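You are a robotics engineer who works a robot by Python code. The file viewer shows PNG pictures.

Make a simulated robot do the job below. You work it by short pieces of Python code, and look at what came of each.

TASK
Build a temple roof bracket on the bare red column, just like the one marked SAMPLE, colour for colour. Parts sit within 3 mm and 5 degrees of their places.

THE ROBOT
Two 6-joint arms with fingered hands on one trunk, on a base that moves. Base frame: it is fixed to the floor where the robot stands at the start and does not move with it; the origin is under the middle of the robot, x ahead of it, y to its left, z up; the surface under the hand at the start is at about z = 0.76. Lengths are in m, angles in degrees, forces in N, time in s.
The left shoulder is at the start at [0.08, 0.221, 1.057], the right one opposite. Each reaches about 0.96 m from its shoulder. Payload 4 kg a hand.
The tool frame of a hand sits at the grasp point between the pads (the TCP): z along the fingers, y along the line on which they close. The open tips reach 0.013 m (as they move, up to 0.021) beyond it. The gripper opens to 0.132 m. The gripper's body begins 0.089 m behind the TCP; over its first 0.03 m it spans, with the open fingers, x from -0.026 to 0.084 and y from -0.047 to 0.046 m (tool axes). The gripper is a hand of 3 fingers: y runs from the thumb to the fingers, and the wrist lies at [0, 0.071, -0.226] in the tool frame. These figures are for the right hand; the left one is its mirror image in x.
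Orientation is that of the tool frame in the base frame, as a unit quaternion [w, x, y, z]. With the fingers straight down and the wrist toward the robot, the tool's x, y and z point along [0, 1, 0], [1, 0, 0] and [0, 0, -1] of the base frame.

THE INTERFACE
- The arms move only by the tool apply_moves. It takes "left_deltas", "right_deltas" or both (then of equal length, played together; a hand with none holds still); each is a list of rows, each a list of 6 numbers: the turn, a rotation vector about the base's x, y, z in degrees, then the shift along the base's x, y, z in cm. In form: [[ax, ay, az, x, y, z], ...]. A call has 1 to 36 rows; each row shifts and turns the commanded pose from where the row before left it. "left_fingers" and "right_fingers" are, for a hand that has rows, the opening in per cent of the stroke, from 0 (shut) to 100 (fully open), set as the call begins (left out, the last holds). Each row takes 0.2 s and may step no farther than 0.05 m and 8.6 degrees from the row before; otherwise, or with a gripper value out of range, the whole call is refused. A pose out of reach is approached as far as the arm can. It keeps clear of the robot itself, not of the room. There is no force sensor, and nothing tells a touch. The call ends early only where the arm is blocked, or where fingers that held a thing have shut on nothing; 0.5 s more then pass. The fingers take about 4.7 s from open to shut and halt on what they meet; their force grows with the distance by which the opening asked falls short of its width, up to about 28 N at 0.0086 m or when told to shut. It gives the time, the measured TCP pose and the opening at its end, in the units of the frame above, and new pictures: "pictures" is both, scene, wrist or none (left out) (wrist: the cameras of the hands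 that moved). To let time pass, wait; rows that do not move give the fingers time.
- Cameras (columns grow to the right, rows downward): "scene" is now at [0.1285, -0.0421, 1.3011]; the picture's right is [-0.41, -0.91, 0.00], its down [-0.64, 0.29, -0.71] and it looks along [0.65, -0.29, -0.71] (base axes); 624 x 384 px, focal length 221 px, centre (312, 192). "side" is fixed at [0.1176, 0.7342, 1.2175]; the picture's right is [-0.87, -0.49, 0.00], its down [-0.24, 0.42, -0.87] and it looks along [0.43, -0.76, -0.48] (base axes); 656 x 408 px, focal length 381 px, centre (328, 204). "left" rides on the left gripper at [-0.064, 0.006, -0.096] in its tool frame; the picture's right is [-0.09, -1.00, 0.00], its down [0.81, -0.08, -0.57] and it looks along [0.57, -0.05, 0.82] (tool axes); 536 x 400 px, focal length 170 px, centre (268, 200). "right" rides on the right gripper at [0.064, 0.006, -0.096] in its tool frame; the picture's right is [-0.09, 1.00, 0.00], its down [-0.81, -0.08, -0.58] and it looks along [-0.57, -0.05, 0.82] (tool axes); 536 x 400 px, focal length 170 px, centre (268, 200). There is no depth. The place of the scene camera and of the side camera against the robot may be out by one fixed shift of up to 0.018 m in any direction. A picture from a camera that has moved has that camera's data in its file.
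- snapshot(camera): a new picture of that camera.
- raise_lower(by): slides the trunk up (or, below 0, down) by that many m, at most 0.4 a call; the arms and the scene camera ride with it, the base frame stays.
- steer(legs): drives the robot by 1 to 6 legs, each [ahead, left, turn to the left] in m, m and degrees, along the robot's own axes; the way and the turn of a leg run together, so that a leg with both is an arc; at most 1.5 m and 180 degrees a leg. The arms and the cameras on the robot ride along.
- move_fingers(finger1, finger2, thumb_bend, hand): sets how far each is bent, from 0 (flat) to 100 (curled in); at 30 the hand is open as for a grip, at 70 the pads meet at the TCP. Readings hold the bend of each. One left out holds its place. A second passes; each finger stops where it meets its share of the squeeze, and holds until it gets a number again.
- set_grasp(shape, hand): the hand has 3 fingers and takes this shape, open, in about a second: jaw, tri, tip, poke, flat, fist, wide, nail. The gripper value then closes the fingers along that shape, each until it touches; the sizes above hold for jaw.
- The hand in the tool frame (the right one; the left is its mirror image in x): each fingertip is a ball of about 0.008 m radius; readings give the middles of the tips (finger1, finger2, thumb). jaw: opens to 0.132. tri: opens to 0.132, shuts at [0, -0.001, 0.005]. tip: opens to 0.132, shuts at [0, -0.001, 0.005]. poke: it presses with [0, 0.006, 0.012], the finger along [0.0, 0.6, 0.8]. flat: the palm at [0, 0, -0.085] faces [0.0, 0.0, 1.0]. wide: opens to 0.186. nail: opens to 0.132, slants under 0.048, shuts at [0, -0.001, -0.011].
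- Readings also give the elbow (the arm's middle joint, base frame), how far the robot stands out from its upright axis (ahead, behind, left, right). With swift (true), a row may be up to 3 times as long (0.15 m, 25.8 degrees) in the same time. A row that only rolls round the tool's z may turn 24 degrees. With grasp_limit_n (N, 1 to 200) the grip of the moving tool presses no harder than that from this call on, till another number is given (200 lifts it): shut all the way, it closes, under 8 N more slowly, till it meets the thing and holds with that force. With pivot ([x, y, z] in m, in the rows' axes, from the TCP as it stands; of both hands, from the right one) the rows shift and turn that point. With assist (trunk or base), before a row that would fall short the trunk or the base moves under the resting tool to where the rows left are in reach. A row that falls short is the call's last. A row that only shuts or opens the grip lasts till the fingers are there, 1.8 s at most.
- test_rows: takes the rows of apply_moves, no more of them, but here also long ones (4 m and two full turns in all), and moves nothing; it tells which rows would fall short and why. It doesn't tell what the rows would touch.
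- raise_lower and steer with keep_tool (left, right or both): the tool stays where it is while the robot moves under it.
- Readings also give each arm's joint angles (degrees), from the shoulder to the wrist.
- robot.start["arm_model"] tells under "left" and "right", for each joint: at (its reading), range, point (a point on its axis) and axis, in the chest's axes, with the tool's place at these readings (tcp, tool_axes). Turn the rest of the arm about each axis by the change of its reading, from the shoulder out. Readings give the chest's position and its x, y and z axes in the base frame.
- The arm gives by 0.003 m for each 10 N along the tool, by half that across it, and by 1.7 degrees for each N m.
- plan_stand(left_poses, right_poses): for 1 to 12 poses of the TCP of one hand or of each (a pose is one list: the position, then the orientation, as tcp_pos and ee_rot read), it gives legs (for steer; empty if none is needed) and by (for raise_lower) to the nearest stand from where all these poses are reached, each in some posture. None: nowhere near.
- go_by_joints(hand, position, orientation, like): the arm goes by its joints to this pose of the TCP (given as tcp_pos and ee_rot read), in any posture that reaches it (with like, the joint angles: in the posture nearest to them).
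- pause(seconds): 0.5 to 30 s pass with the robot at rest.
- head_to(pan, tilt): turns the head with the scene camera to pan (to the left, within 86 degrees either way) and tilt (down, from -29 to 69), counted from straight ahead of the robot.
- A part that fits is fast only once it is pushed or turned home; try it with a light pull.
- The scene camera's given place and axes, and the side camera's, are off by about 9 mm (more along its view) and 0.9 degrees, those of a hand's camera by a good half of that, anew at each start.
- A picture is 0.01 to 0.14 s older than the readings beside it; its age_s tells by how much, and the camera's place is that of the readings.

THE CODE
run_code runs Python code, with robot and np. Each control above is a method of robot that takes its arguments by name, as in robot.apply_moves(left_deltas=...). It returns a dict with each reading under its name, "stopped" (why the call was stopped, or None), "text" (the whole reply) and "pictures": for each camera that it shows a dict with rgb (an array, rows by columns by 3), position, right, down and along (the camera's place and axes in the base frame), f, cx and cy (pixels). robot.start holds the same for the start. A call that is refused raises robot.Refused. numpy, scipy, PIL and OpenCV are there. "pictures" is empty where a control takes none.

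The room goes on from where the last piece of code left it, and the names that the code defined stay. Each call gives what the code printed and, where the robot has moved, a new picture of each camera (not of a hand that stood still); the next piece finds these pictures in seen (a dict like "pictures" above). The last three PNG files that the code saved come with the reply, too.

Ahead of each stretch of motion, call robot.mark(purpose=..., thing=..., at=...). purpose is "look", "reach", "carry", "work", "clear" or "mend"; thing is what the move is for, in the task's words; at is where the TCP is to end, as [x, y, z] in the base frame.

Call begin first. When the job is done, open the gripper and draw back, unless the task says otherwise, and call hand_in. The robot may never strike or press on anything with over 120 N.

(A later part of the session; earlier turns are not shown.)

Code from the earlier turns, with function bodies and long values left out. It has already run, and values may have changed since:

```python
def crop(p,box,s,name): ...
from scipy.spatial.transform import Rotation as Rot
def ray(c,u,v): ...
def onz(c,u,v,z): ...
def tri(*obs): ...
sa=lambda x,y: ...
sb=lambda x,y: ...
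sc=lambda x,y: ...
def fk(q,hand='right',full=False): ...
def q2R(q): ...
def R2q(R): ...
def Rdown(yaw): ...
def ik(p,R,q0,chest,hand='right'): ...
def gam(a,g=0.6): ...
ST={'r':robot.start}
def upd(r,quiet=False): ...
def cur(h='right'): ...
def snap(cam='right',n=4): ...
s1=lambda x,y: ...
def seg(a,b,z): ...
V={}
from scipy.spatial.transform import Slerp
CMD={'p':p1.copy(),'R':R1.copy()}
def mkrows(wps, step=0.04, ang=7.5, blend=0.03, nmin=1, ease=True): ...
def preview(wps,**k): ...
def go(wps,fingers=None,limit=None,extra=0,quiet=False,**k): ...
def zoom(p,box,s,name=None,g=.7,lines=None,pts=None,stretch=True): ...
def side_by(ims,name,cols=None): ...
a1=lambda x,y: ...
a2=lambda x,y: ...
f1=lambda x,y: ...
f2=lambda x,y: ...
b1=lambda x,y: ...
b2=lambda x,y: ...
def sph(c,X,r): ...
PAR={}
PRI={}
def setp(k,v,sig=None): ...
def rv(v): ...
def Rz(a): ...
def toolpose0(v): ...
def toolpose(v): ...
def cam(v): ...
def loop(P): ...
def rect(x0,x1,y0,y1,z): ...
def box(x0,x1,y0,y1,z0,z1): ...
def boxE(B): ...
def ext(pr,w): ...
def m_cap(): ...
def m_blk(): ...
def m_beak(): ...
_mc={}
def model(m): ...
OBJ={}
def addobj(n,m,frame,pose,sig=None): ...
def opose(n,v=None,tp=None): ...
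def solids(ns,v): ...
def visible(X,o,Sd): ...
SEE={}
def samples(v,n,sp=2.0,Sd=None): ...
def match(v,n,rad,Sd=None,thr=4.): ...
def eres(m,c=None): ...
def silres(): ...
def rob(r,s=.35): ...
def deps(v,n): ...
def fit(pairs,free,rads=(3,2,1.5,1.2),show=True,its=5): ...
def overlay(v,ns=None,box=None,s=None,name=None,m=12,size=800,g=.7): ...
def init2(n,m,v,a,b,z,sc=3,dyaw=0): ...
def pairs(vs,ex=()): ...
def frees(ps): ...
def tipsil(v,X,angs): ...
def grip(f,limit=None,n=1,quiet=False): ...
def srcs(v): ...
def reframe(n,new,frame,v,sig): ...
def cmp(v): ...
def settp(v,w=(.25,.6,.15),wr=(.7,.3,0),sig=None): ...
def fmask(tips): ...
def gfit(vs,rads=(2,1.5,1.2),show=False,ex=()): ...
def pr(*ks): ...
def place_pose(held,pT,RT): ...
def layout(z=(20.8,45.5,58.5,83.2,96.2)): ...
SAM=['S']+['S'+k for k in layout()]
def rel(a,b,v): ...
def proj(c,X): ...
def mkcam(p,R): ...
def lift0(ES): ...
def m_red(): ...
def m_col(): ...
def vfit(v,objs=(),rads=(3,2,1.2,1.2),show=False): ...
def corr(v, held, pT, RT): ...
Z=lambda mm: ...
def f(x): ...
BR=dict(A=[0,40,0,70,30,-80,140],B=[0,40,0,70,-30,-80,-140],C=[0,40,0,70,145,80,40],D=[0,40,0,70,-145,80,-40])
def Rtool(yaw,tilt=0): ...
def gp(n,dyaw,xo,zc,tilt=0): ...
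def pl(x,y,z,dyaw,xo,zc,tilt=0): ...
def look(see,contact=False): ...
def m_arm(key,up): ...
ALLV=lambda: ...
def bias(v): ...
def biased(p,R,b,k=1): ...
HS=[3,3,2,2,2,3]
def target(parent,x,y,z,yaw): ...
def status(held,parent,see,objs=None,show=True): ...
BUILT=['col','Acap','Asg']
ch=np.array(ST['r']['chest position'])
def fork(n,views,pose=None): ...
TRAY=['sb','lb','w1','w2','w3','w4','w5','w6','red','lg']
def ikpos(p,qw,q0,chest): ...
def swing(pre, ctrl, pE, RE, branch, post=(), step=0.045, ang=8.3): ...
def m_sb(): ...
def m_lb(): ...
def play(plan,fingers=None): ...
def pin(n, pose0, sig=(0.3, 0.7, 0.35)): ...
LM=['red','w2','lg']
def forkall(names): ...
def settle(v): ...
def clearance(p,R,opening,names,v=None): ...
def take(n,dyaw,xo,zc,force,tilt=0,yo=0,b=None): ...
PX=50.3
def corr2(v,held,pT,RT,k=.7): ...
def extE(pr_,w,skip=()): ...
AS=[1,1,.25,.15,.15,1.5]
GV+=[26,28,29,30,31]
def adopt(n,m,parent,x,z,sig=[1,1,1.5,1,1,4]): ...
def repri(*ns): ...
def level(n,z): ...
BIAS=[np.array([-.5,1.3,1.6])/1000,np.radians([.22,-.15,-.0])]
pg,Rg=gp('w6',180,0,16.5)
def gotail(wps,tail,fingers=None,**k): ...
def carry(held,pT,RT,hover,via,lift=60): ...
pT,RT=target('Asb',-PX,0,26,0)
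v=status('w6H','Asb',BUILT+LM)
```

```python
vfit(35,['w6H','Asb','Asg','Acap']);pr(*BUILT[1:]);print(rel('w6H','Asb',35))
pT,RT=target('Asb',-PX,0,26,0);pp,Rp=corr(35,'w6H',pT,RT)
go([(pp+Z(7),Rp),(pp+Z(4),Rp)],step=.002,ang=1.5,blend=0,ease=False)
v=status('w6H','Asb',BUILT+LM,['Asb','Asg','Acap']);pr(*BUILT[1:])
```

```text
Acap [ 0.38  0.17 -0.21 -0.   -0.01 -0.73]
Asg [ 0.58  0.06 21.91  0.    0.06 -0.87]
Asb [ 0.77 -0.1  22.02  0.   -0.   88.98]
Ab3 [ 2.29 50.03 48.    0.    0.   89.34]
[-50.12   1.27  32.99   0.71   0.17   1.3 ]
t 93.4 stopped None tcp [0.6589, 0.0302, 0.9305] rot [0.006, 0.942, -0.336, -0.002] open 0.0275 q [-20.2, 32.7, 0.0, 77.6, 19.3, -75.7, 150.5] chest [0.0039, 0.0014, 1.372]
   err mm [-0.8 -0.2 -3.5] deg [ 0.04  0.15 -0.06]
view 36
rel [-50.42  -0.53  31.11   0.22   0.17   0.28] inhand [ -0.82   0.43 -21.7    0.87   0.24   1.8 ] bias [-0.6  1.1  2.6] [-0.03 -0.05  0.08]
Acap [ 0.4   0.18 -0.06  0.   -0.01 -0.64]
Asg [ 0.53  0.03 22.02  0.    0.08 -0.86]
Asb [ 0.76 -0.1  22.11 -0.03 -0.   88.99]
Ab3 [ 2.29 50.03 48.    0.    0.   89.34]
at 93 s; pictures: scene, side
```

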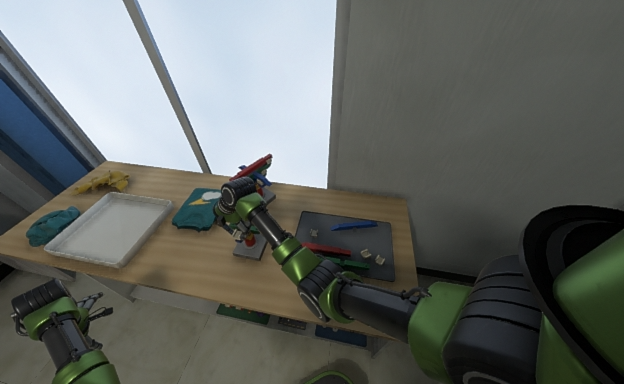

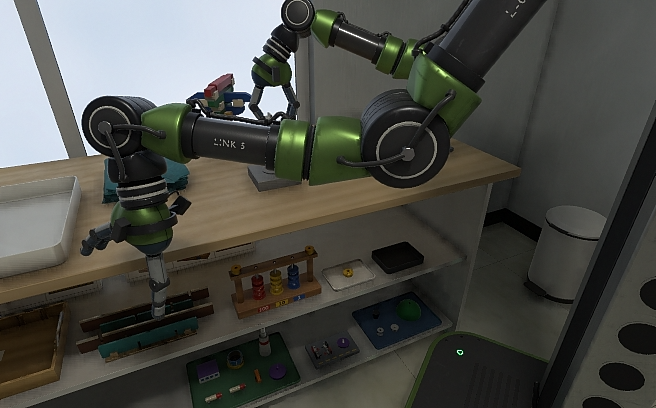

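```python
pT,RT=target('Asb',-PX,-.3,26,0);pp,Rp=corr(36,'w6H',pT,RT)
go([(pp+Z(.8),Rp)],step=.0025,ang=1.5,blend=0,ease=False)
v=status('w6H','Asb',BUILT+LM,['Asb','Asg','Acap']);pr(*BUILT[1:])
r_=rel('w6H','Asb',v)
if r_[2]<28 and abs(PAR[('o','Asb')][4])<.3:
    robot.mark(purpose='clear',thing='small white block 2',at=list(CMD['p']+Z(30)))
    grip(33);adopt('Ab4','blk','Asb',-PX,26)
    v=look(BUILT+LM);vfit(v,BUILT[1:],show=True);print(rel('Ab4','Asb',v))
    overlay(v,box=(120,0,410,230),s=5,name='a.png')
    pg,Rg=gp('w2',180,0,15);print(clearance(pg,Rg,.038,TRAY))
    pg,Rg=gp('w1',0,0,14)
    plan=swing(Z(40),[CMD['p']+Z(130),pg+Z(200)],pg+Z(50),Rg,'C',[pg+Z(30)])
```

```text
t 94.4 stopped None tcp [0.6597, 0.0298, 0.9247] rot [0.012, 0.942, -0.335, -0.002] open 0.0275 q [-20.5, 32.8, 0.0, 76.7, 18.9, -75.3, 150.5] chest [0.004, 0.0014, 1.3719]
   err mm [-0.2 -0.8 -5. ] deg [-0.35  0.39  0.33]
view 37
rel [-50.86  -0.08  26.11  -0.47  -0.39  -0.16] inhand [ -0.6    0.44 -21.73   0.83  -0.26   1.71] bias [-0.1  0.5  3.3] [ 0.23 -0.4  -0.2 ]
Acap [ 0.27  0.4  -0.1   0.01 -0.   -0.59]
Asg [ 0.41  0.05 21.96  0.    0.06 -0.71]
Asb [ 0.62 -0.1  22.09  0.   -0.01 89.34]
Ab3 [ 2.29 50.03 48.    0.    0.   89.34]
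t 95.7 stopped None tcp [0.6597, 0.0295, 0.9244] rot [0.012, 0.942, -0.335, -0.002] open 0.0423 q [-20.4, 32.8, 0.0, 76.7, 18.9, -75.3, 150.4] chest [0.0039, 0.0014, 1.3719]
   tips [[0.0122, 0.0285, 0.0053], [-0.0112, 0.029, 0.0054], [-0.0002, -0.0313, 0.0047]] [57.0, 57.0, 57.0]
view 38
('v', 38) [ 0.16  0.03  1.09  0.03  0.02 -0.05] +- [0.15 0.13 0.13 0.04 0.05 0.02]
('o', 'Acap') [ 0.25  0.27 -0.03  0.01 -0.   -0.52] +- [0.12 0.12 0.15 0.05 0.05 0.09]
('o', 'Asg') [ 0.41 -0.09 21.88  0.01  0.05 -0.62] +- [0.12 0.15 0.14 0.14 0.1  0.03]
('o', 'Asb') [ 0.62 -0.1  22.07  0.   -0.01 89.43] +- [0.14 1.   0.21 0.15 0.15 0.09]
('o', 'Ab3') [ 1.67 49.79 48.   -0.   -0.   88.78] +- [0.21 0.16 0.25 0.15 0.15 0.54]
('o', 'Ab4') [  0.43 -50.9   48.2    0.05  -0.13  89.18] +- [0.22 0.26 0.38 0.62 0.46 0.31]
38/col:147,0.15 38/Acap:145,0.13 38/Asg:397,0.16 38/Asb:172,0.16 38/Ab3:21,0.12 38/Ab4:125,0.15 38/red:145,0.40 38/w2:108,0.13 38/lg:52,0.26
[-50.8   -0.32  26.13   0.05  -0.12  -0.25]
{'w2': np.float64(3.9), 'red': np.float64(0.3), 'lg': np.float64(17.1)}
ends [-20.  35.   0.  80.  19. -80. 152.] 0.0 [ -1.  38.   0.  51. 147. 113. 122.] 0.0
[0.66  0.031 0.97 ] [-20.  35.   0.  80.  19. -80. 152.] 0.0 x [ 0.77 -0.64  0.01] z [-0.01 -0.02 -1.  ] elbow [ 0.31 -0.13  1.09] wrist [ 0.62 -0.02  1.2 ]
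[0.659 0.022 0.992] [-15.  20.   0.  99.  31. -61. 149.] 0.0 x [ 0.72 -0.7   0.01] z [ 0.3  0.3 -0.9] elbow [ 0.24 -0.18  1.03] wrist [ 0.55 -0.09  1.17]
[ 0.658 -0.     1.004] [-11.  10.   0. 105.  44. -42. 146.] 0.0 x [ 0.62 -0.78 -0.1 ] z [ 0.49  0.48 -0.72] elbow [ 0.18 -0.2   1.01] wrist [ 0.5  -0.14  1.12]
[ 0.656 -0.033  1.008] [ -9.   2.   0. 106.  57. -22. 143.] 0.0 x [ 0.47 -0.84 -0.28] z [ 0.65  0.54 -0.54] elbow [ 0.13 -0.21  1.  ] wrist [ 0.47 -0.16  1.07]
[ 0.653 -0.073  1.004] [ -9.  -3.   0. 106.  70.  -3. 140.] 0.0 x [ 0.28 -0.83 -0.48] z [ 0.78  0.48 -0.39] elbow [ 0.1  -0.22  1.  ] wrist [ 0.44 -0.16  1.04]
[ 0.65  -0.117  0.991] [-11.  -6.   0. 105.  83.  16. 137.] 0.0 x [ 0.06 -0.75 -0.66] z [ 0.88  0.35 -0.31] elbow [ 0.08 -0.22  1.  ] wrist [ 0.42 -0.16  1.01]
[ 0.647 -0.16   0.972] [-13.  -6.   0. 105.  95.  36. 134.] 0.0 x [-0.18 -0.57 -0.8 ] z [ 0.93  0.17 -0.33] elbow [ 0.08 -0.22  1.  ] wrist [ 0.41 -0.14  1.01]
[ 0.645 -0.2    0.946] [-14.  -3.   0. 104. 108.  55. 131.] 0.0 x [-0.4  -0.31 -0.86] z [ 0.9   0.   -0.43] elbow [ 0.1  -0.22  1.  ] wrist [ 0.43 -0.13  1.02]
[ 0.642 -0.233  0.914] [-12.   3.   0. 101. 121.  74. 128.] 0.0 x [-0.6   0.01 -0.8 ] z [ 0.79 -0.12 -0.6 ] elbow [ 0.14 -0.21  1.  ] wrist [ 0.47 -0.14  1.04]
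[ 0.641 -0.256  0.876] [ -7.  13.   0.  92. 134.  94. 125.] 0.0 x [-0.75  0.34 -0.57] z [ 0.56 -0.13 -0.82] elbow [ 0.2  -0.2   1.02] wrist [ 0.54 -0.16  1.07]
[ 0.64  -0.264  0.833] [ -1.  38.   0.  51. 147. 113. 122.] 0.0 x [-0.8  0.6 -0. ] z [ 0.  0. -1.] elbow [ 0.34 -0.21  1.1 ] wrist [ 0.68 -0.21  1.06]
32 every row is in reach
right fingertips at the last pose, as now bent (base frame): [[0.648, -0.234, 0.805], [0.667, -0.249, 0.805], [0.621, -0.289, 0.805]]
at 96 s; pictures: scene, right, side, a.png
```

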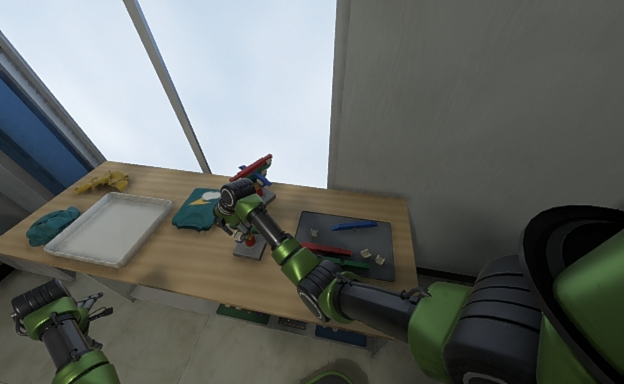

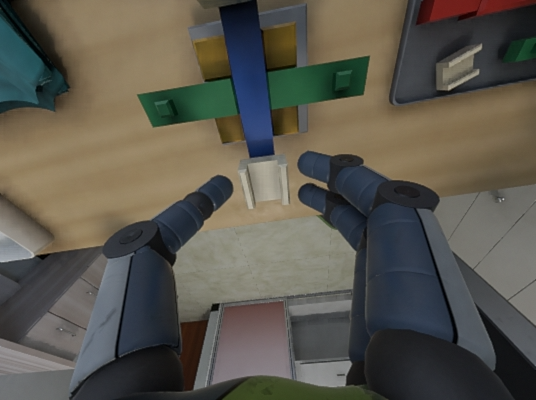

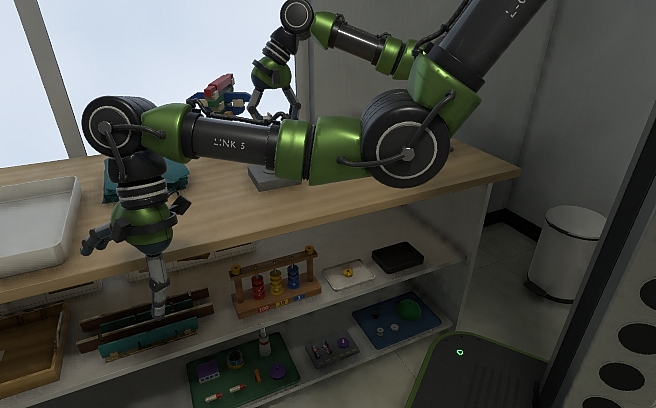

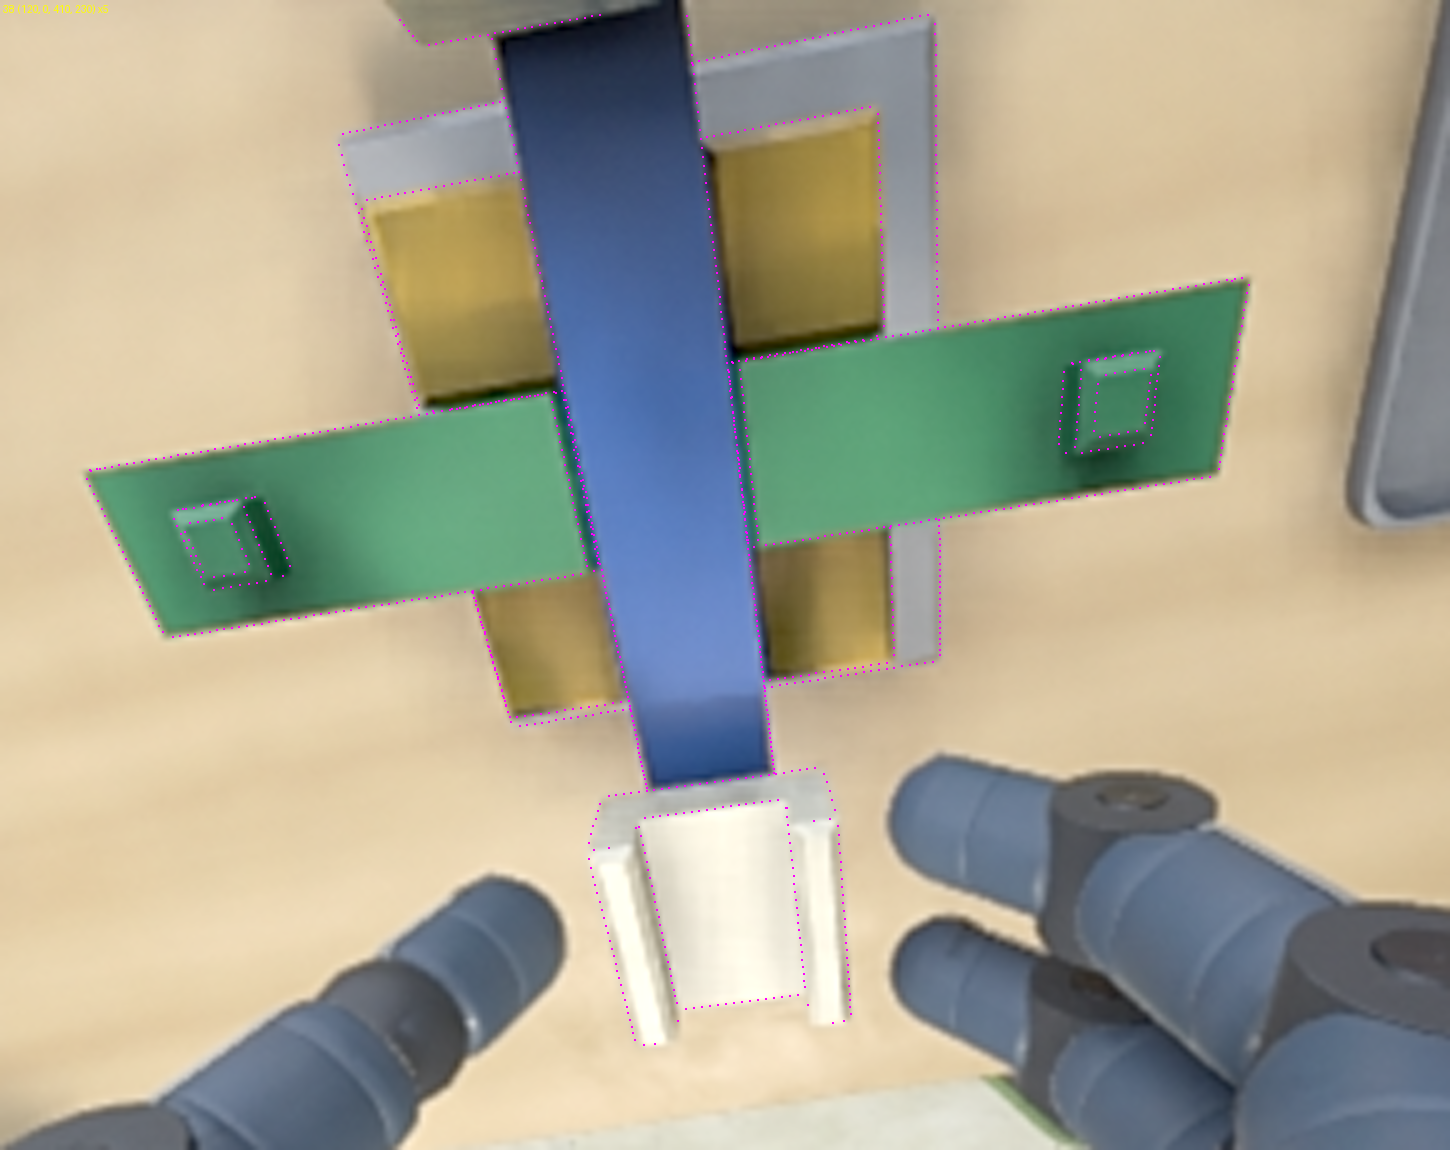

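```python
level('Ab4',48);repri(*BUILT[1:])
for n,dy,zc,br,ex in(('w2',180,16.5,'C',[]),('w2',-90,10.5,'A',[]),('w2',-90,10.5,'A',['lg']),('w4',90,10.5,'A',[]),('w4',-90,10.5,'C',[]),('w4',0,16.5,'A',['lg']),('w4',0,16.5,'A',['lg','w5']),('w5',0,16.5,'A',[]),('w5',-90,10.5,'C',[])):
    pg,Rg=gp(n,dy,0,zc);q,e=ik(pg,Rg,BR[br],ch);print(n,dy,ex,np.round(q),round(e,1))
    for yo in(-2,0,2): print('    ',yo,{k:float(x) for k,x in clearance(pg+Rg[:,1]*yo/1000,Rg,.038,[t for t in TRAY if t not in ex]).items()})
import matplotlib;matplotlib.use('Agg')
```

```text
w2 180 [] [ -9.   3.   0.  95. 163.  62.  26.] 0.0
     -2 {'w2': 1.9, 'red': 0.4, 'lg': 16.8}
     0 {'w2': 3.9, 'red': 1.3, 'lg': 17.1}
     2 {'w2': 1.9, 'red': 2.6, 'lg': 16.5}
w2 -90 [] [  3.  10.   0.  85.  39. -87. 102.] 0.0
     -2 {'w2': 1.9, 'red': 9.7, 'lg': 0.8}
     0 {'w2': 3.9, 'red': 9.0, 'lg': -0.6}
     2 {'w2': 1.9, 'red': 8.3, 'lg': -2.5}
w2 -90 ['lg'] [  3.  10.   0.  85.  39. -87. 102.] 0.0
     -2 {'w2': 1.9, 'red': 9.7}
     0 {'w2': 3.9, 'red': 9.0}
     2 {'w2': 1.9, 'red': 8.3}
w4 90 [] [  35.   12.    0.   83.   35. -115.   65.] 2.9
     -2 {'w4': 1.9, 'w5': 5.1, 'red': 18.1, 'lg': 12.7}
     0 {'w4': 3.9, 'w5': 4.2, 'red': 19.6, 'lg': 13.8}
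     2 {'w4': 1.9, 'w5': 3.7, 'lg': 14.9}
w4 -90 [] [ 18.   2.   0.  95. 142.  84.  71.] 0.0
     -2 {'w4': 1.9, 'w5': 13.9, 'red': 14.7, 'lg': 5.5}
     0 {'w4': 3.9, 'w5': 14.8, 'red': 13.0, 'lg': 4.4}
     2 {'w4': 1.9, 'w5': 15.8, 'red': 11.4, 'lg': 3.2}
w4 0 ['lg'] [ 32.  -3.   0. 102.  22. -65. 144.] 0.0
     -2 {'w4': 1.9, 'w5': -2.6}
     0 {'w4': 3.9, 'w5': -2.6}
     2 {'w4': 1.9, 'w5': -3.1}
w4 0 ['lg', 'w5'] [ 32.  -3.   0. 102.  22. -65. 144.] 0.0
     -2 {'w4': 1.9}
     0 {'w4': 3.9}
     2 {'w4': 1.9}
w5 0 [] [ 44.  -1.   0. 100.  38. -85. 110.] 0.0
     -2 {'w4': -3.0, 'w5': 1.9}
     0 {'w4': -2.6, 'w5': 3.9}
     2 {'w4': -2.6, 'w5': 1.9}
w5 -90 [] [ 29.  -6.   0. 104. 157.  65.  37.] 0.0
     -2 {'w5': 1.9, 'lg': 4.9}
     0 {'w5': 3.9, 'lg': 3.9}
     2 {'w5': 1.9, 'lg': 3.0}
Traceback (most recent call last):
  File "code59", line 6, in <module>
    import matplotlib;matplotlib.use('Agg')
    ^^^^^^^^^^^^^^^^^
ModuleNotFoundError: No module named 'matplotlib'
at 96 s; pictures: none, as the robot has not moved
```

```python
from math import comb
def swing(pre,ctrl,pE,RE,branch,post=(),step=.045,tail=(),verbose=True):
    c=np.array(ST['r']['chest position']);p0=CMD['p']+pre;R0=CMD['R'];Rb=Rot.from_rotvec(BIAS[1]).as_matrix();Rc=np.array(ST['r']['chest axes']).T
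    Rb=Rb@Rc;c=c+BIAS[0]
    qa,e1=ik(p0,Rb.T@R0,ST['r']['right_joint angles'],c);qb,e2=ik(pE,Rb.T@RE,BR[branch],c);print('ends',np.round(qa),round(e1,1),np.round(qb),round(e2,1))
    P_=[CMD['p']+pre*s for s in np.linspace(0,1,15)[:-1]];R_=[R0]*14;B=np.array([p0,*ctrl,pE]);q=qa;n=len(B)-1
    for i,s in enumerate(np.linspace(0,1,61)):
        p=sum(comb(n,k)*s**k*(1-s)**(n-k)*B[k] for k in range(n+1));q,e=ikpos(p,(qa+(qb-qa)*s)[4:],q,c);_,R,pts=fk(q,full=True)
        P_.append(p);R_.append(R0 if i==0 else RE if i==60 else Rb@R)
        if i%10==0 and verbose: print(np.round(p,3),np.round(q),round(e,1),'x',np.round(R[:,0],2),'z',np.round(R[:,2],2),'elbow',np.round(pts[3]+c,2),'wrist',np.round(pts[5]+c,2))
    for p in post:
        a=P_[-1];P_+=[a+(p-a)*s for s in np.linspace(0,1,15)[1:]];R_+=[RE]*14
    P_=np.array(P_);RR=Rot.from_matrix(np.array(R_));i0=14+60*qa[5]/(qa[5]-qb[5]);best=None
    for ang in np.arange(8.5,7.3,-.02):
        L=np.maximum(np.linalg.norm(np.diff(P_,axis=0),axis=1)/step,np.degrees((RR[1:]*RR[:-1].inv()).magnitude())/ang)+1e-9
        T=np.r_[0,np.cumsum(L)];t0=np.interp(i0,np.arange(len(T)),T)
        if abs((t0-1.2)%1-.5)<.04: break
    ts=[0,.4,1.2]
    while ts[-1]<t0+1: ts.append(ts[-1]+1)
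    n=1
    while True:
        w=np.array([min(1,(n-i)/2.5) for i in range(n)])
        if w.sum()>=T[-1]-ts[-1]: break
        n+=1
    ts=np.r_[ts,ts[-1]+np.cumsum(w)/w.sum()*(T[-1]-ts[-1])].clip(0,T[-1]);sl=Slerp(T,RR);pos=lambda t:np.array([np.interp(t,T,P_[:,k]) for k in range(3)])
    rows=[[float(x) for x in(*np.degrees((sl(b)*sl(a).inv()).as_rotvec()),*((pos(b)-pos(a))*100))] for a,b in zip(ts[:-1],ts[1:])]+[[0,0,0,0,0,-t/10] for t in tail]
    print(len(rows),'ang',round(ang,2),robot.test_rows(right_deltas=rows)['text'] if len(rows)<=36 else 'too long')
    return rows,P_[-1]-Z(sum(tail)),RE
def pathclear(plan,opening,names):
    p,R=CMD['p'].copy(),CMD['R'].copy();out=[]
    for r in plan[0]:
        for h in(.5,.5):
            p=p+np.array(r[3:])/100*h;R=rv(np.array(r[:3])*h)@R;c=clearance(p-BIAS[0],R,opening,names);out.append(float(min(c.values())) if c else 99)
    return out
BIAS=[np.array([-.5,1.1,2.4])/1000,np.radians([.16,-.18,0])]
pg,Rg=gp('w2',180,0,16.5,3);pg=pg+Rg[:,1]*.001;print(clearance(pg,Rg,.038,TRAY));pb,Rb=biased(pg,Rg,BIAS)
plan=swing(Z(40),[CMD['p']+Z(120),pb+Z(230)],pb+Z(60),Rb,'C',[pb+Z(24)])
pc=pathclear(plan,.038,BUILT+TRAY);print(pc)
if min(pc)>2:
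    robot.mark(purpose='reach',thing='small white block 3',at=list(pg))
    play(plan)
    v=look(TRAY+BUILT);vfit(v,['w2']);pr('w2');print(bias(v))
    overlay(v,box=(100,0,436,400),s=3,name='a.png')
```

```text
{'w2': np.float64(2.9), 'red': np.float64(2.1), 'lg': np.float64(16.8)}
ends [-20.  35.   0.  80.  19. -80. 152.] 0.0 [-10.   5.   0. 103. 161.  72.  24.] 0.0
[0.66  0.031 0.97 ] [-20.  35.   0.  80.  19. -80. 152.] 0.0 x [ 0.77 -0.64  0.01] z [-0.01 -0.02 -1.  ] elbow [ 0.31 -0.13  1.09] wrist [ 0.62 -0.02  1.2 ]
[0.652 0.015 1.   ] [-14.  14.   0. 104.  42. -55. 131.] 0.0 x [ 0.77 -0.61  0.18] z [ 0.47  0.35 -0.81] elbow [ 0.2  -0.19  1.02] wrist [ 0.51 -0.11  1.14]
[ 0.631 -0.023  1.011] [-11.  -1.   0. 110.  66. -29. 109.] 0.0 x [ 0.59 -0.79  0.18] z [ 0.73  0.41 -0.55] elbow [ 0.11 -0.21  1.  ] wrist [ 0.44 -0.15  1.08]
[ 0.604 -0.072  1.003] [-14. -11.   0. 114.  90.  -4.  88.] 0.0 x [ 0.3  -0.95  0.05] z [ 0.86  0.25 -0.45] elbow [ 0.05 -0.23  1.  ] wrist [ 0.38 -0.14  1.04]
[ 0.577 -0.122  0.973] [-19. -14.   0. 118. 114.  21.  66.] 0.0 x [-0.   -1.   -0.06] z [ 0.81  0.03 -0.58] elbow [ 0.03 -0.24  1.  ] wrist [ 0.35 -0.13  1.05]
[ 0.556 -0.16   0.922] [-18. -10.   0. 118. 138.  47.  45.] 0.0 x [-0.24 -0.97 -0.05] z [ 0.54 -0.09 -0.84] elbow [ 0.06 -0.23  1.  ] wrist [ 0.38 -0.12  1.07]
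[ 0.548 -0.175  0.848] [-10.   5.   0. 103. 161.  72.  24.] 0.0 x [-0.25 -0.97  0.05] z [-0.01 -0.05 -1.  ] elbow [ 0.15 -0.21  1.  ] wrist [ 0.48 -0.15  1.07]
24 ang 7.96 right hand would fall short: row 13, 14, 15, 16, 17, 18, 19, 20, 21 (row 13: the arm can't take that pose from this posture; short by 0.016 m and 5.0 degrees; another posture of the arm reaches the last pose; with assist the robot looks for a place from which the rows are in reach)
right fingertips at the last pose, as now bent (base frame): [[0.516, -0.18, 0.804], [0.522, -0.157, 0.803], [0.577, -0.184, 0.804]]
[3.4, 5.8, 17.9, 99, 99, 99, 99, 99, 99, 99, 99, 99, 99, 99, 99, 99, 99, 99, 99, 99, 99, 99, 99, 99, 99, 99, 99, 99, 99, 99, 99, 99, 99, 99, 99, 99, 99, 99, 99, 99, 99, 99, 99, 99, 99, 99, 18.5, 9.8]
t 101.2 stopped None tcp [0.5473, -0.1756, 0.808] rot [-0.021, -0.613, 0.789, -0.016] open 0.0428 q [-10.3, 4.0, 0.0, 98.2, 160.8, 66.8, 25.5] chest [0.0018, 0.0013, 1.3712]
   err [-0.2 -0.4 -4.1] [-0.18  0.21  0.08]
view 39
w2 [ 549.03 -176.83   -0.     -0.     -0.     75.74]
(array([0.    , 0.0012, 0.0036]), array([ 0.0028, -0.0032, -0.0013]))
at 101 s; pictures: scene, right, side, a.png
```

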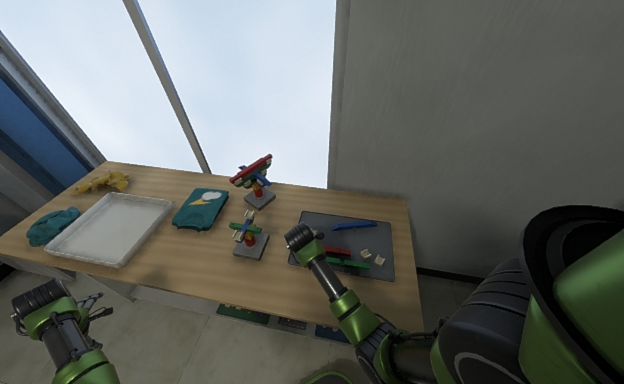

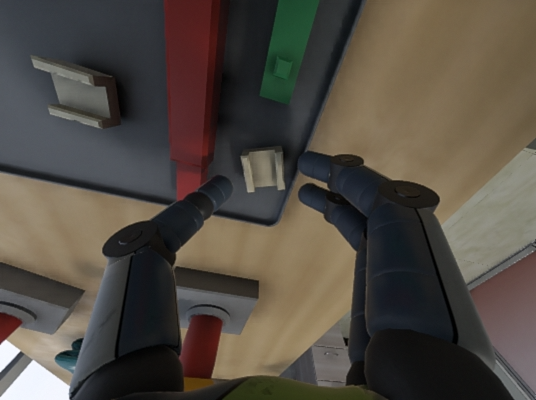

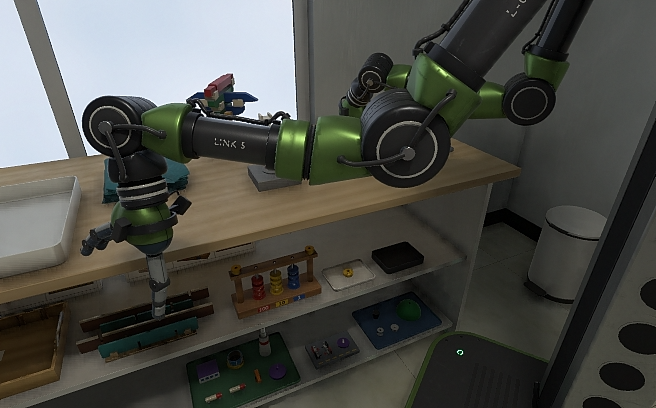

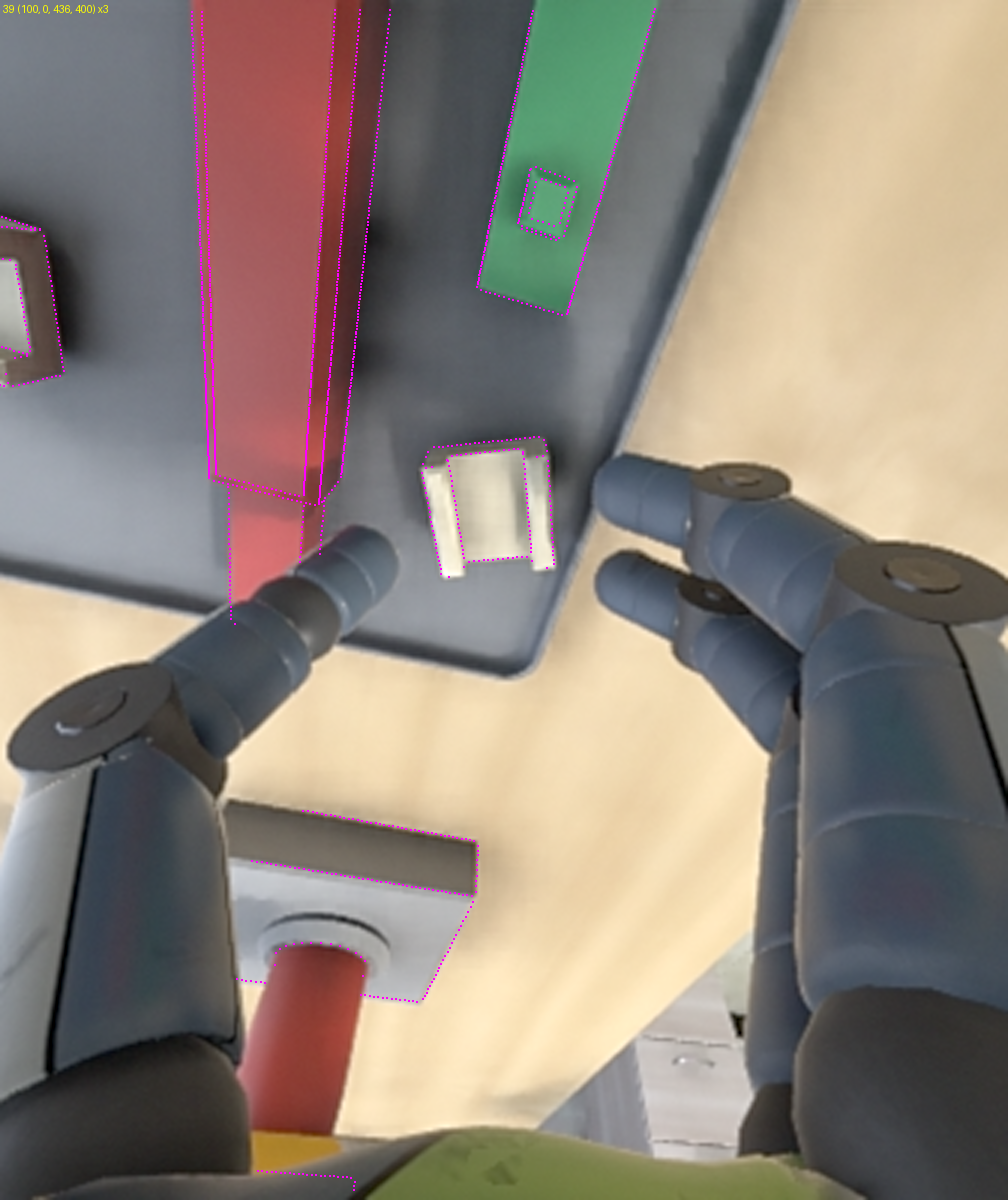

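```python
def take(n,dyaw,xo,zc,force,tilt=0,yo=0,b=None,fingers=None,step=.02):
    pg,Rg=gp(n,dyaw,xo,zc,tilt);pg=pg+Rg[:,1]*(.0003+yo/1000)
    go([biased(pg,Rg,b or BIAS)],step=step,fingers=fingers)
    v=look(TRAY);vfit(v);reframe(n,n+'H','hand',v,HS);o=PAR[('o',n+'H')];print({k:float(x) for k,x in clearance(*toolpose(v),ST['r']['right_opening'],TRAY).items()})
    if abs(o[5])>135: o[5]-=180*np.sign(o[5]);o[3:5]*=-1;PRI[('o',n+'H')][0][:]=o
    pr(n+'H')
    if abs(o[0]-xo)>2.2+abs(tilt)*.4: raise RuntimeError('off along x')
    TRAY.remove(n);pin(n+'H',o.copy());grip(0,force);return v
GV.append(39);SEE[39]=TRAY+['col']+SAM
mid=lambda v:[(bias(v)[0]+BIAS[0])/2,BIAS[1]]
take('w2',180,0,16.5,3,tilt=3,yo=.7,b=mid(39),fingers=29.5,step=.012)
LM=['red','lg','w1']+SAM
pT,RT=target('Asg',PX,0,26,0)
robot.mark(purpose='carry',thing='small white block 3',at=list(place_pose('w2H',pT,RT)[0]))
carry('w2H',pT,RT,11,[[-.05,-.06,.035]],lift=70)
v=status('w2H','Asg',BUILT+LM,BUILT[1:]);pr(*BUILT[1:]);overlay(v,box=(100,50,436,350),s=4,name='a.png')
```

```text
t 102.4 stopped None tcp [0.5482, -0.1747, 0.7863] rot [-0.02, -0.613, 0.79, -0.015] open 0.0396 q [-10.3, 3.8, 0.0, 94.7, 160.2, 63.3, 26.9] chest [0.0015, 0.0006, 1.3709]
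   err mm [ 0.4  0.8 -2.4] deg [-0.02  0.19 -0.12]
view 40
{'w2': 3.2, 'red': 2.4, 'lg': 16.8}
w2H [ -0.35   1.5  -21.75  -0.04   3.03   0.08]
t 103.5 stopped None tcp [0.5485, -0.1745, 0.7864] rot [-0.02, -0.614, 0.789, -0.014] open 0.0274 q [-10.2, 3.9, 0.0, 94.6, 160.4, 63.3, 26.7] chest [0.0015, 0.0006, 1.3709]
   tips [[0.012, 0.0208, 0.0049], [-0.0121, 0.0233, 0.0058], [0.0009, -0.0224, 0.0039]] [62.0, 61.0, 62.0]
t 106.2 stopped None tcp [0.669, -0.0371, 0.9368] rot [-0.023, -0.442, 0.897, -0.01] open 0.0272 q [-23.6, 35.7, 0.0, 73.3, 144.6, 89.1, 54.1] chest [0.0043, 0.0023, 1.371]
   err [ 0.6  0.5 -2.6] [ 0.07  0.23 -0.08]
view 41
rel [49.91 -1.31 36.52  0.71 -1.67  2.93] inhand [  0.35   1.41 -21.95   1.05   1.31   2.86] bias [-0.3 -0.5  2.8] [-0.02 -0.31 -0.04]
Acap [ 0.41  0.63 -0.07  0.01 -0.01 -0.72]
Asg [ 0.34 -0.   21.84  0.02  0.03 -0.71]
Asb [ 0.77 -0.1  22.07  0.01 -0.01 89.27]
Ab3 [ 1.44 49.88 48.03 -0.    0.   88.64]
Ab4 [  0.43 -50.9   48.     0.     0.    89.18]
at 106 s; pictures: scene, right, side, a.png
```

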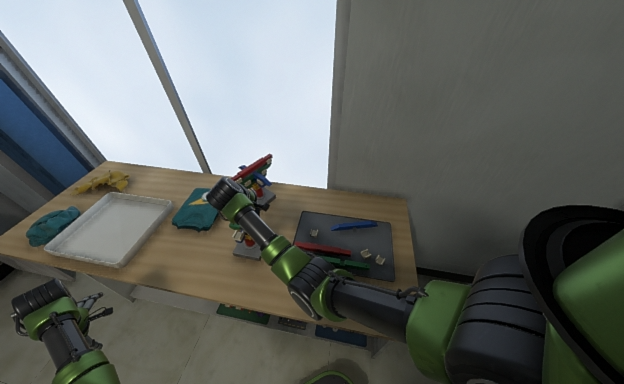

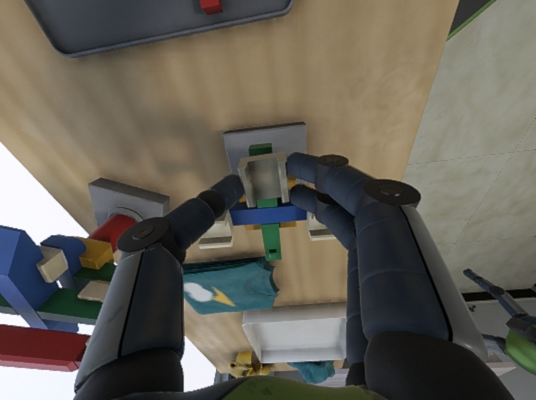

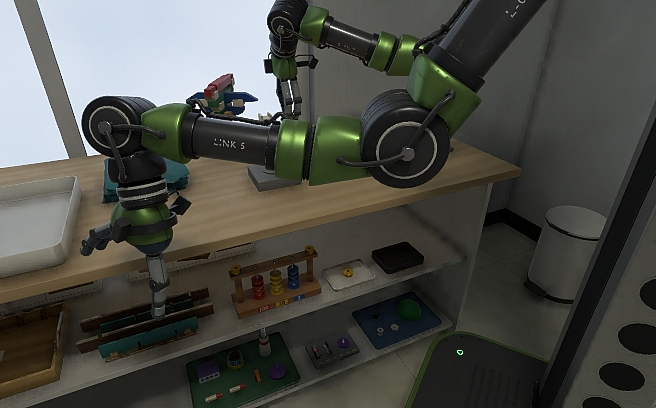

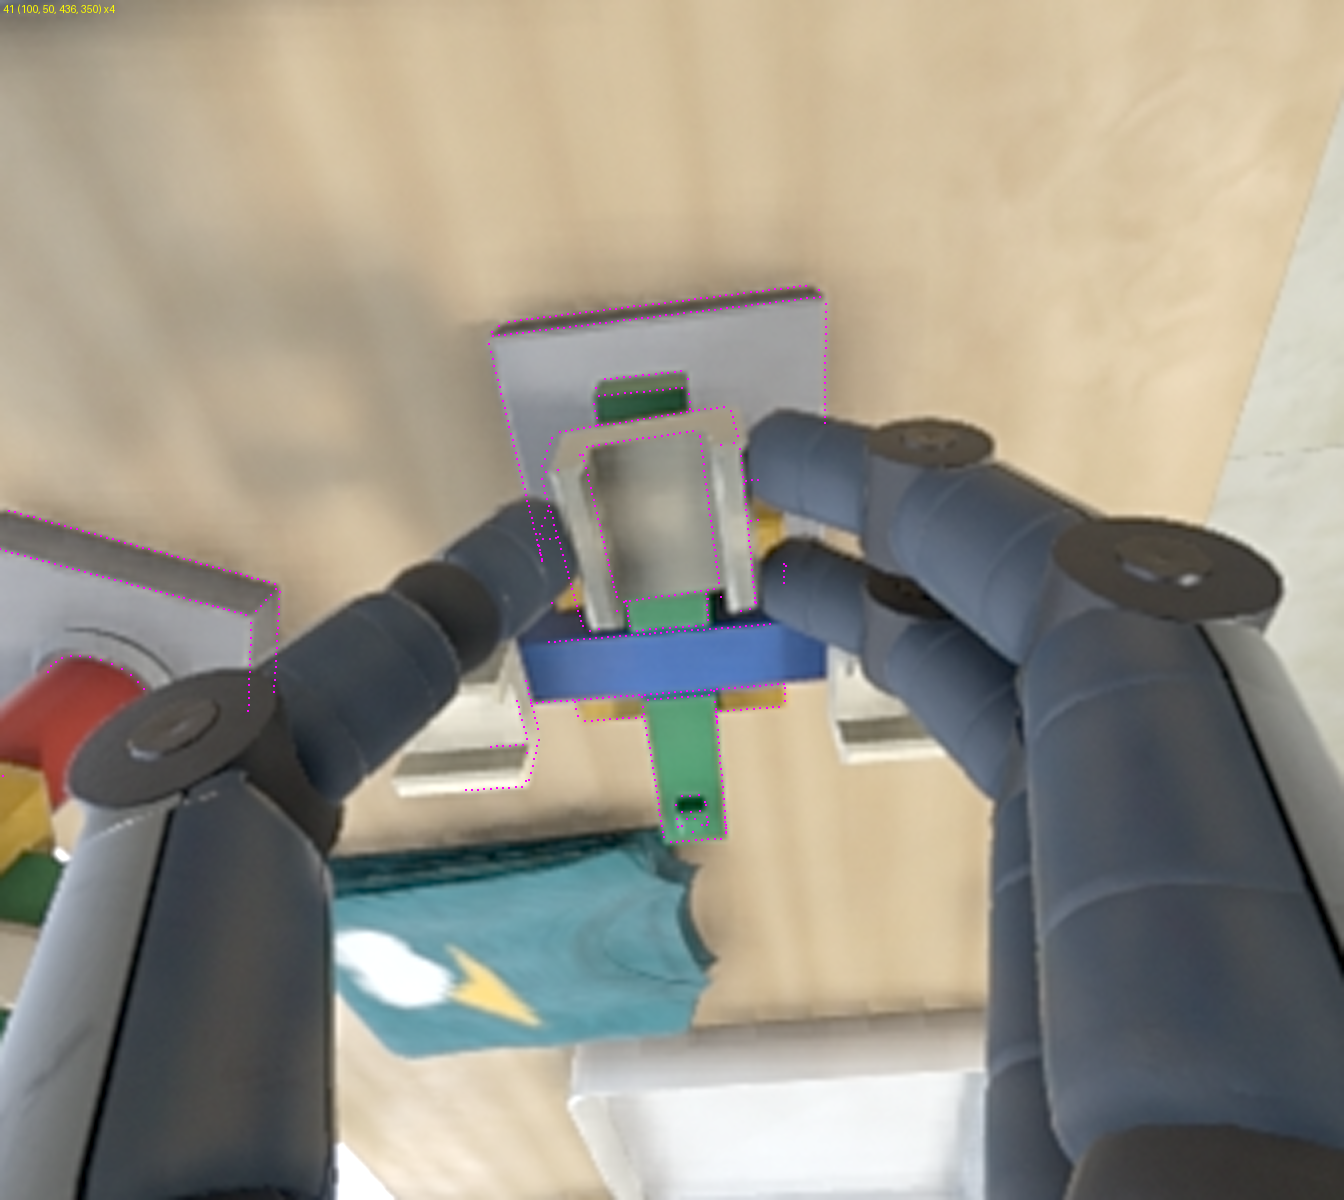

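```python
def score(v,n):
    m=match(v,n,1.2)
    if m is None: return 0
    return float((m[6]**2*np.exp(-.5*(eres(m)/.3)**2)).sum())
def multi(v,n,dys=(-1.5,0,1.5),das=(-2.5,0,2.5),dxs=(0,)):
    base=PRI[('o',n)][0].copy();res=[(score(v,n),PAR[('o',n)].copy())]
    for dx in dxs:
      for dy in dys:
        for da in das:
            o=base.copy();o[5]+=da
            if OBJ[n][1]=='hand': o[:3]=Rz(da)@o[:3]
            o[1]+=dy;o[0]+=dx;PAR[('o',n)][:]=o;fit([(v,n)],[('o',n)],rads=(2,1.5,1.2,1.2),show=False,its=3);res.append((score(v,n),PAR[('o',n)].copy()))
    res.sort(key=lambda x:-x[0]);PAR[('o',n)][:]=res[0][1];print(n,'scores',[round(s) for s,_ in res],np.round(res[0][1],2))
multi(41,'w2H');print(rel('w2H','Asg',41))
side_by([overlay(41,['w2H'],box=(225,140,305,220),s=10),zoom(V[41],(225,140,305,220),10)],'a.png')
```

```text
w2H scores [77, 77, 77, 62, 62, 62, 50, 49, 42, 35] [  0.38   0.01 -22.07   0.45   1.26   2.94]
[49.94 -2.72 36.41  0.11 -1.72  3.  ]
at 106 s; pictures: a.png
```

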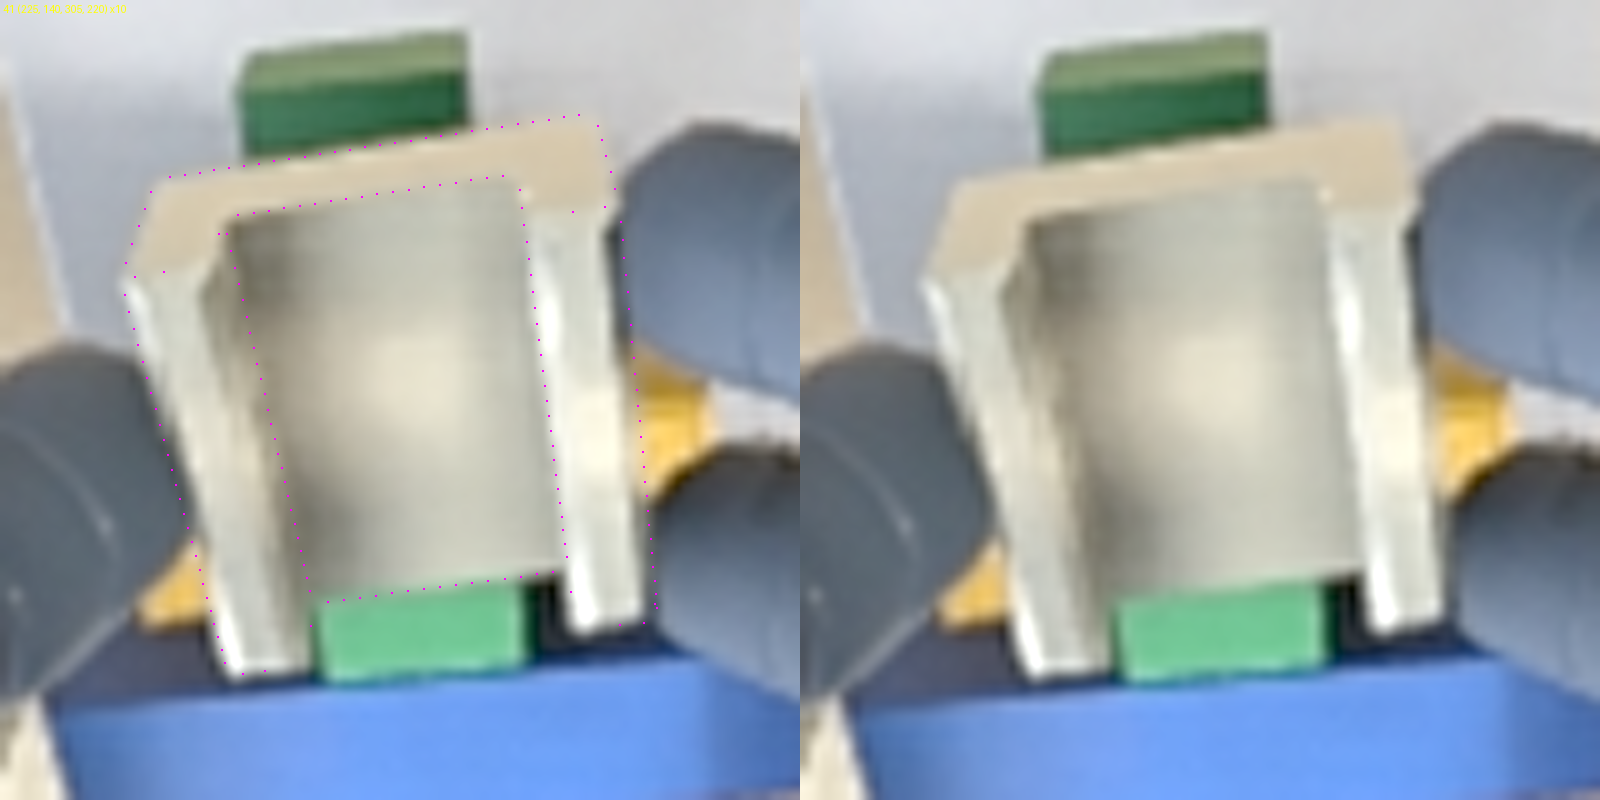

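```python
def seat_block(h,parent,x,v,dyaw=0,yoff=0,k=.75,free=None):
    free=free or [parent]
    pT,RT=target(parent,x,yoff,26,dyaw);pp,Rp=corr2(v,h,pT,RT,k)
    go([(pp+Z(8),Rp)],step=.003,ang=1.5,blend=0,ease=False,quiet=True)
    v=status(h,parent,BUILT+LM,free);r=rel(h,parent,v);err=np.hypot(r[0]-x,r[1]-yoff)
    if err>1.3: print('still off',err);return v
    pT,RT=target(parent,x,yoff,26,dyaw);pp,Rp=corr(v,h,pT,RT);d=(pp-CMD['p'])*[.25,.25,0];pp=pp-d
    go([(pp+Z(min(r[2]-26,7)-.5),Rp),(pp+Z(1),Rp)],step=.0025,ang=1.5,blend=0,ease=False,quiet=True)
    v=status(h,parent,BUILT+LM,free);pr(*free);return v
v=seat_block('w2H','Asg',PX,41,yoff=.2)
overlay(v,box=(180,105,360,280),s=6,name='a.png')
```

```text
view 42
rel [50.32  0.52 33.05 -0.01  0.66 -0.15] inhand [  0.23   0.04 -21.89   0.29   1.83   3.02] bias [-0.5  0.3  3.8] [-0.05 -0.11  0.17]
view 43
rel [51.69 -0.23 26.78  0.22 -0.19 -0.06] inhand [  0.28   0.13 -21.92   0.52   1.6    2.93] bias [0.3 0.3 4.1] [-0.02 -0.11 -0.02]
Asg [-0.42  0.01 21.76  0.02 -0.07 -0.53]
at 109 s; pictures: scene, right, side, a.png
```

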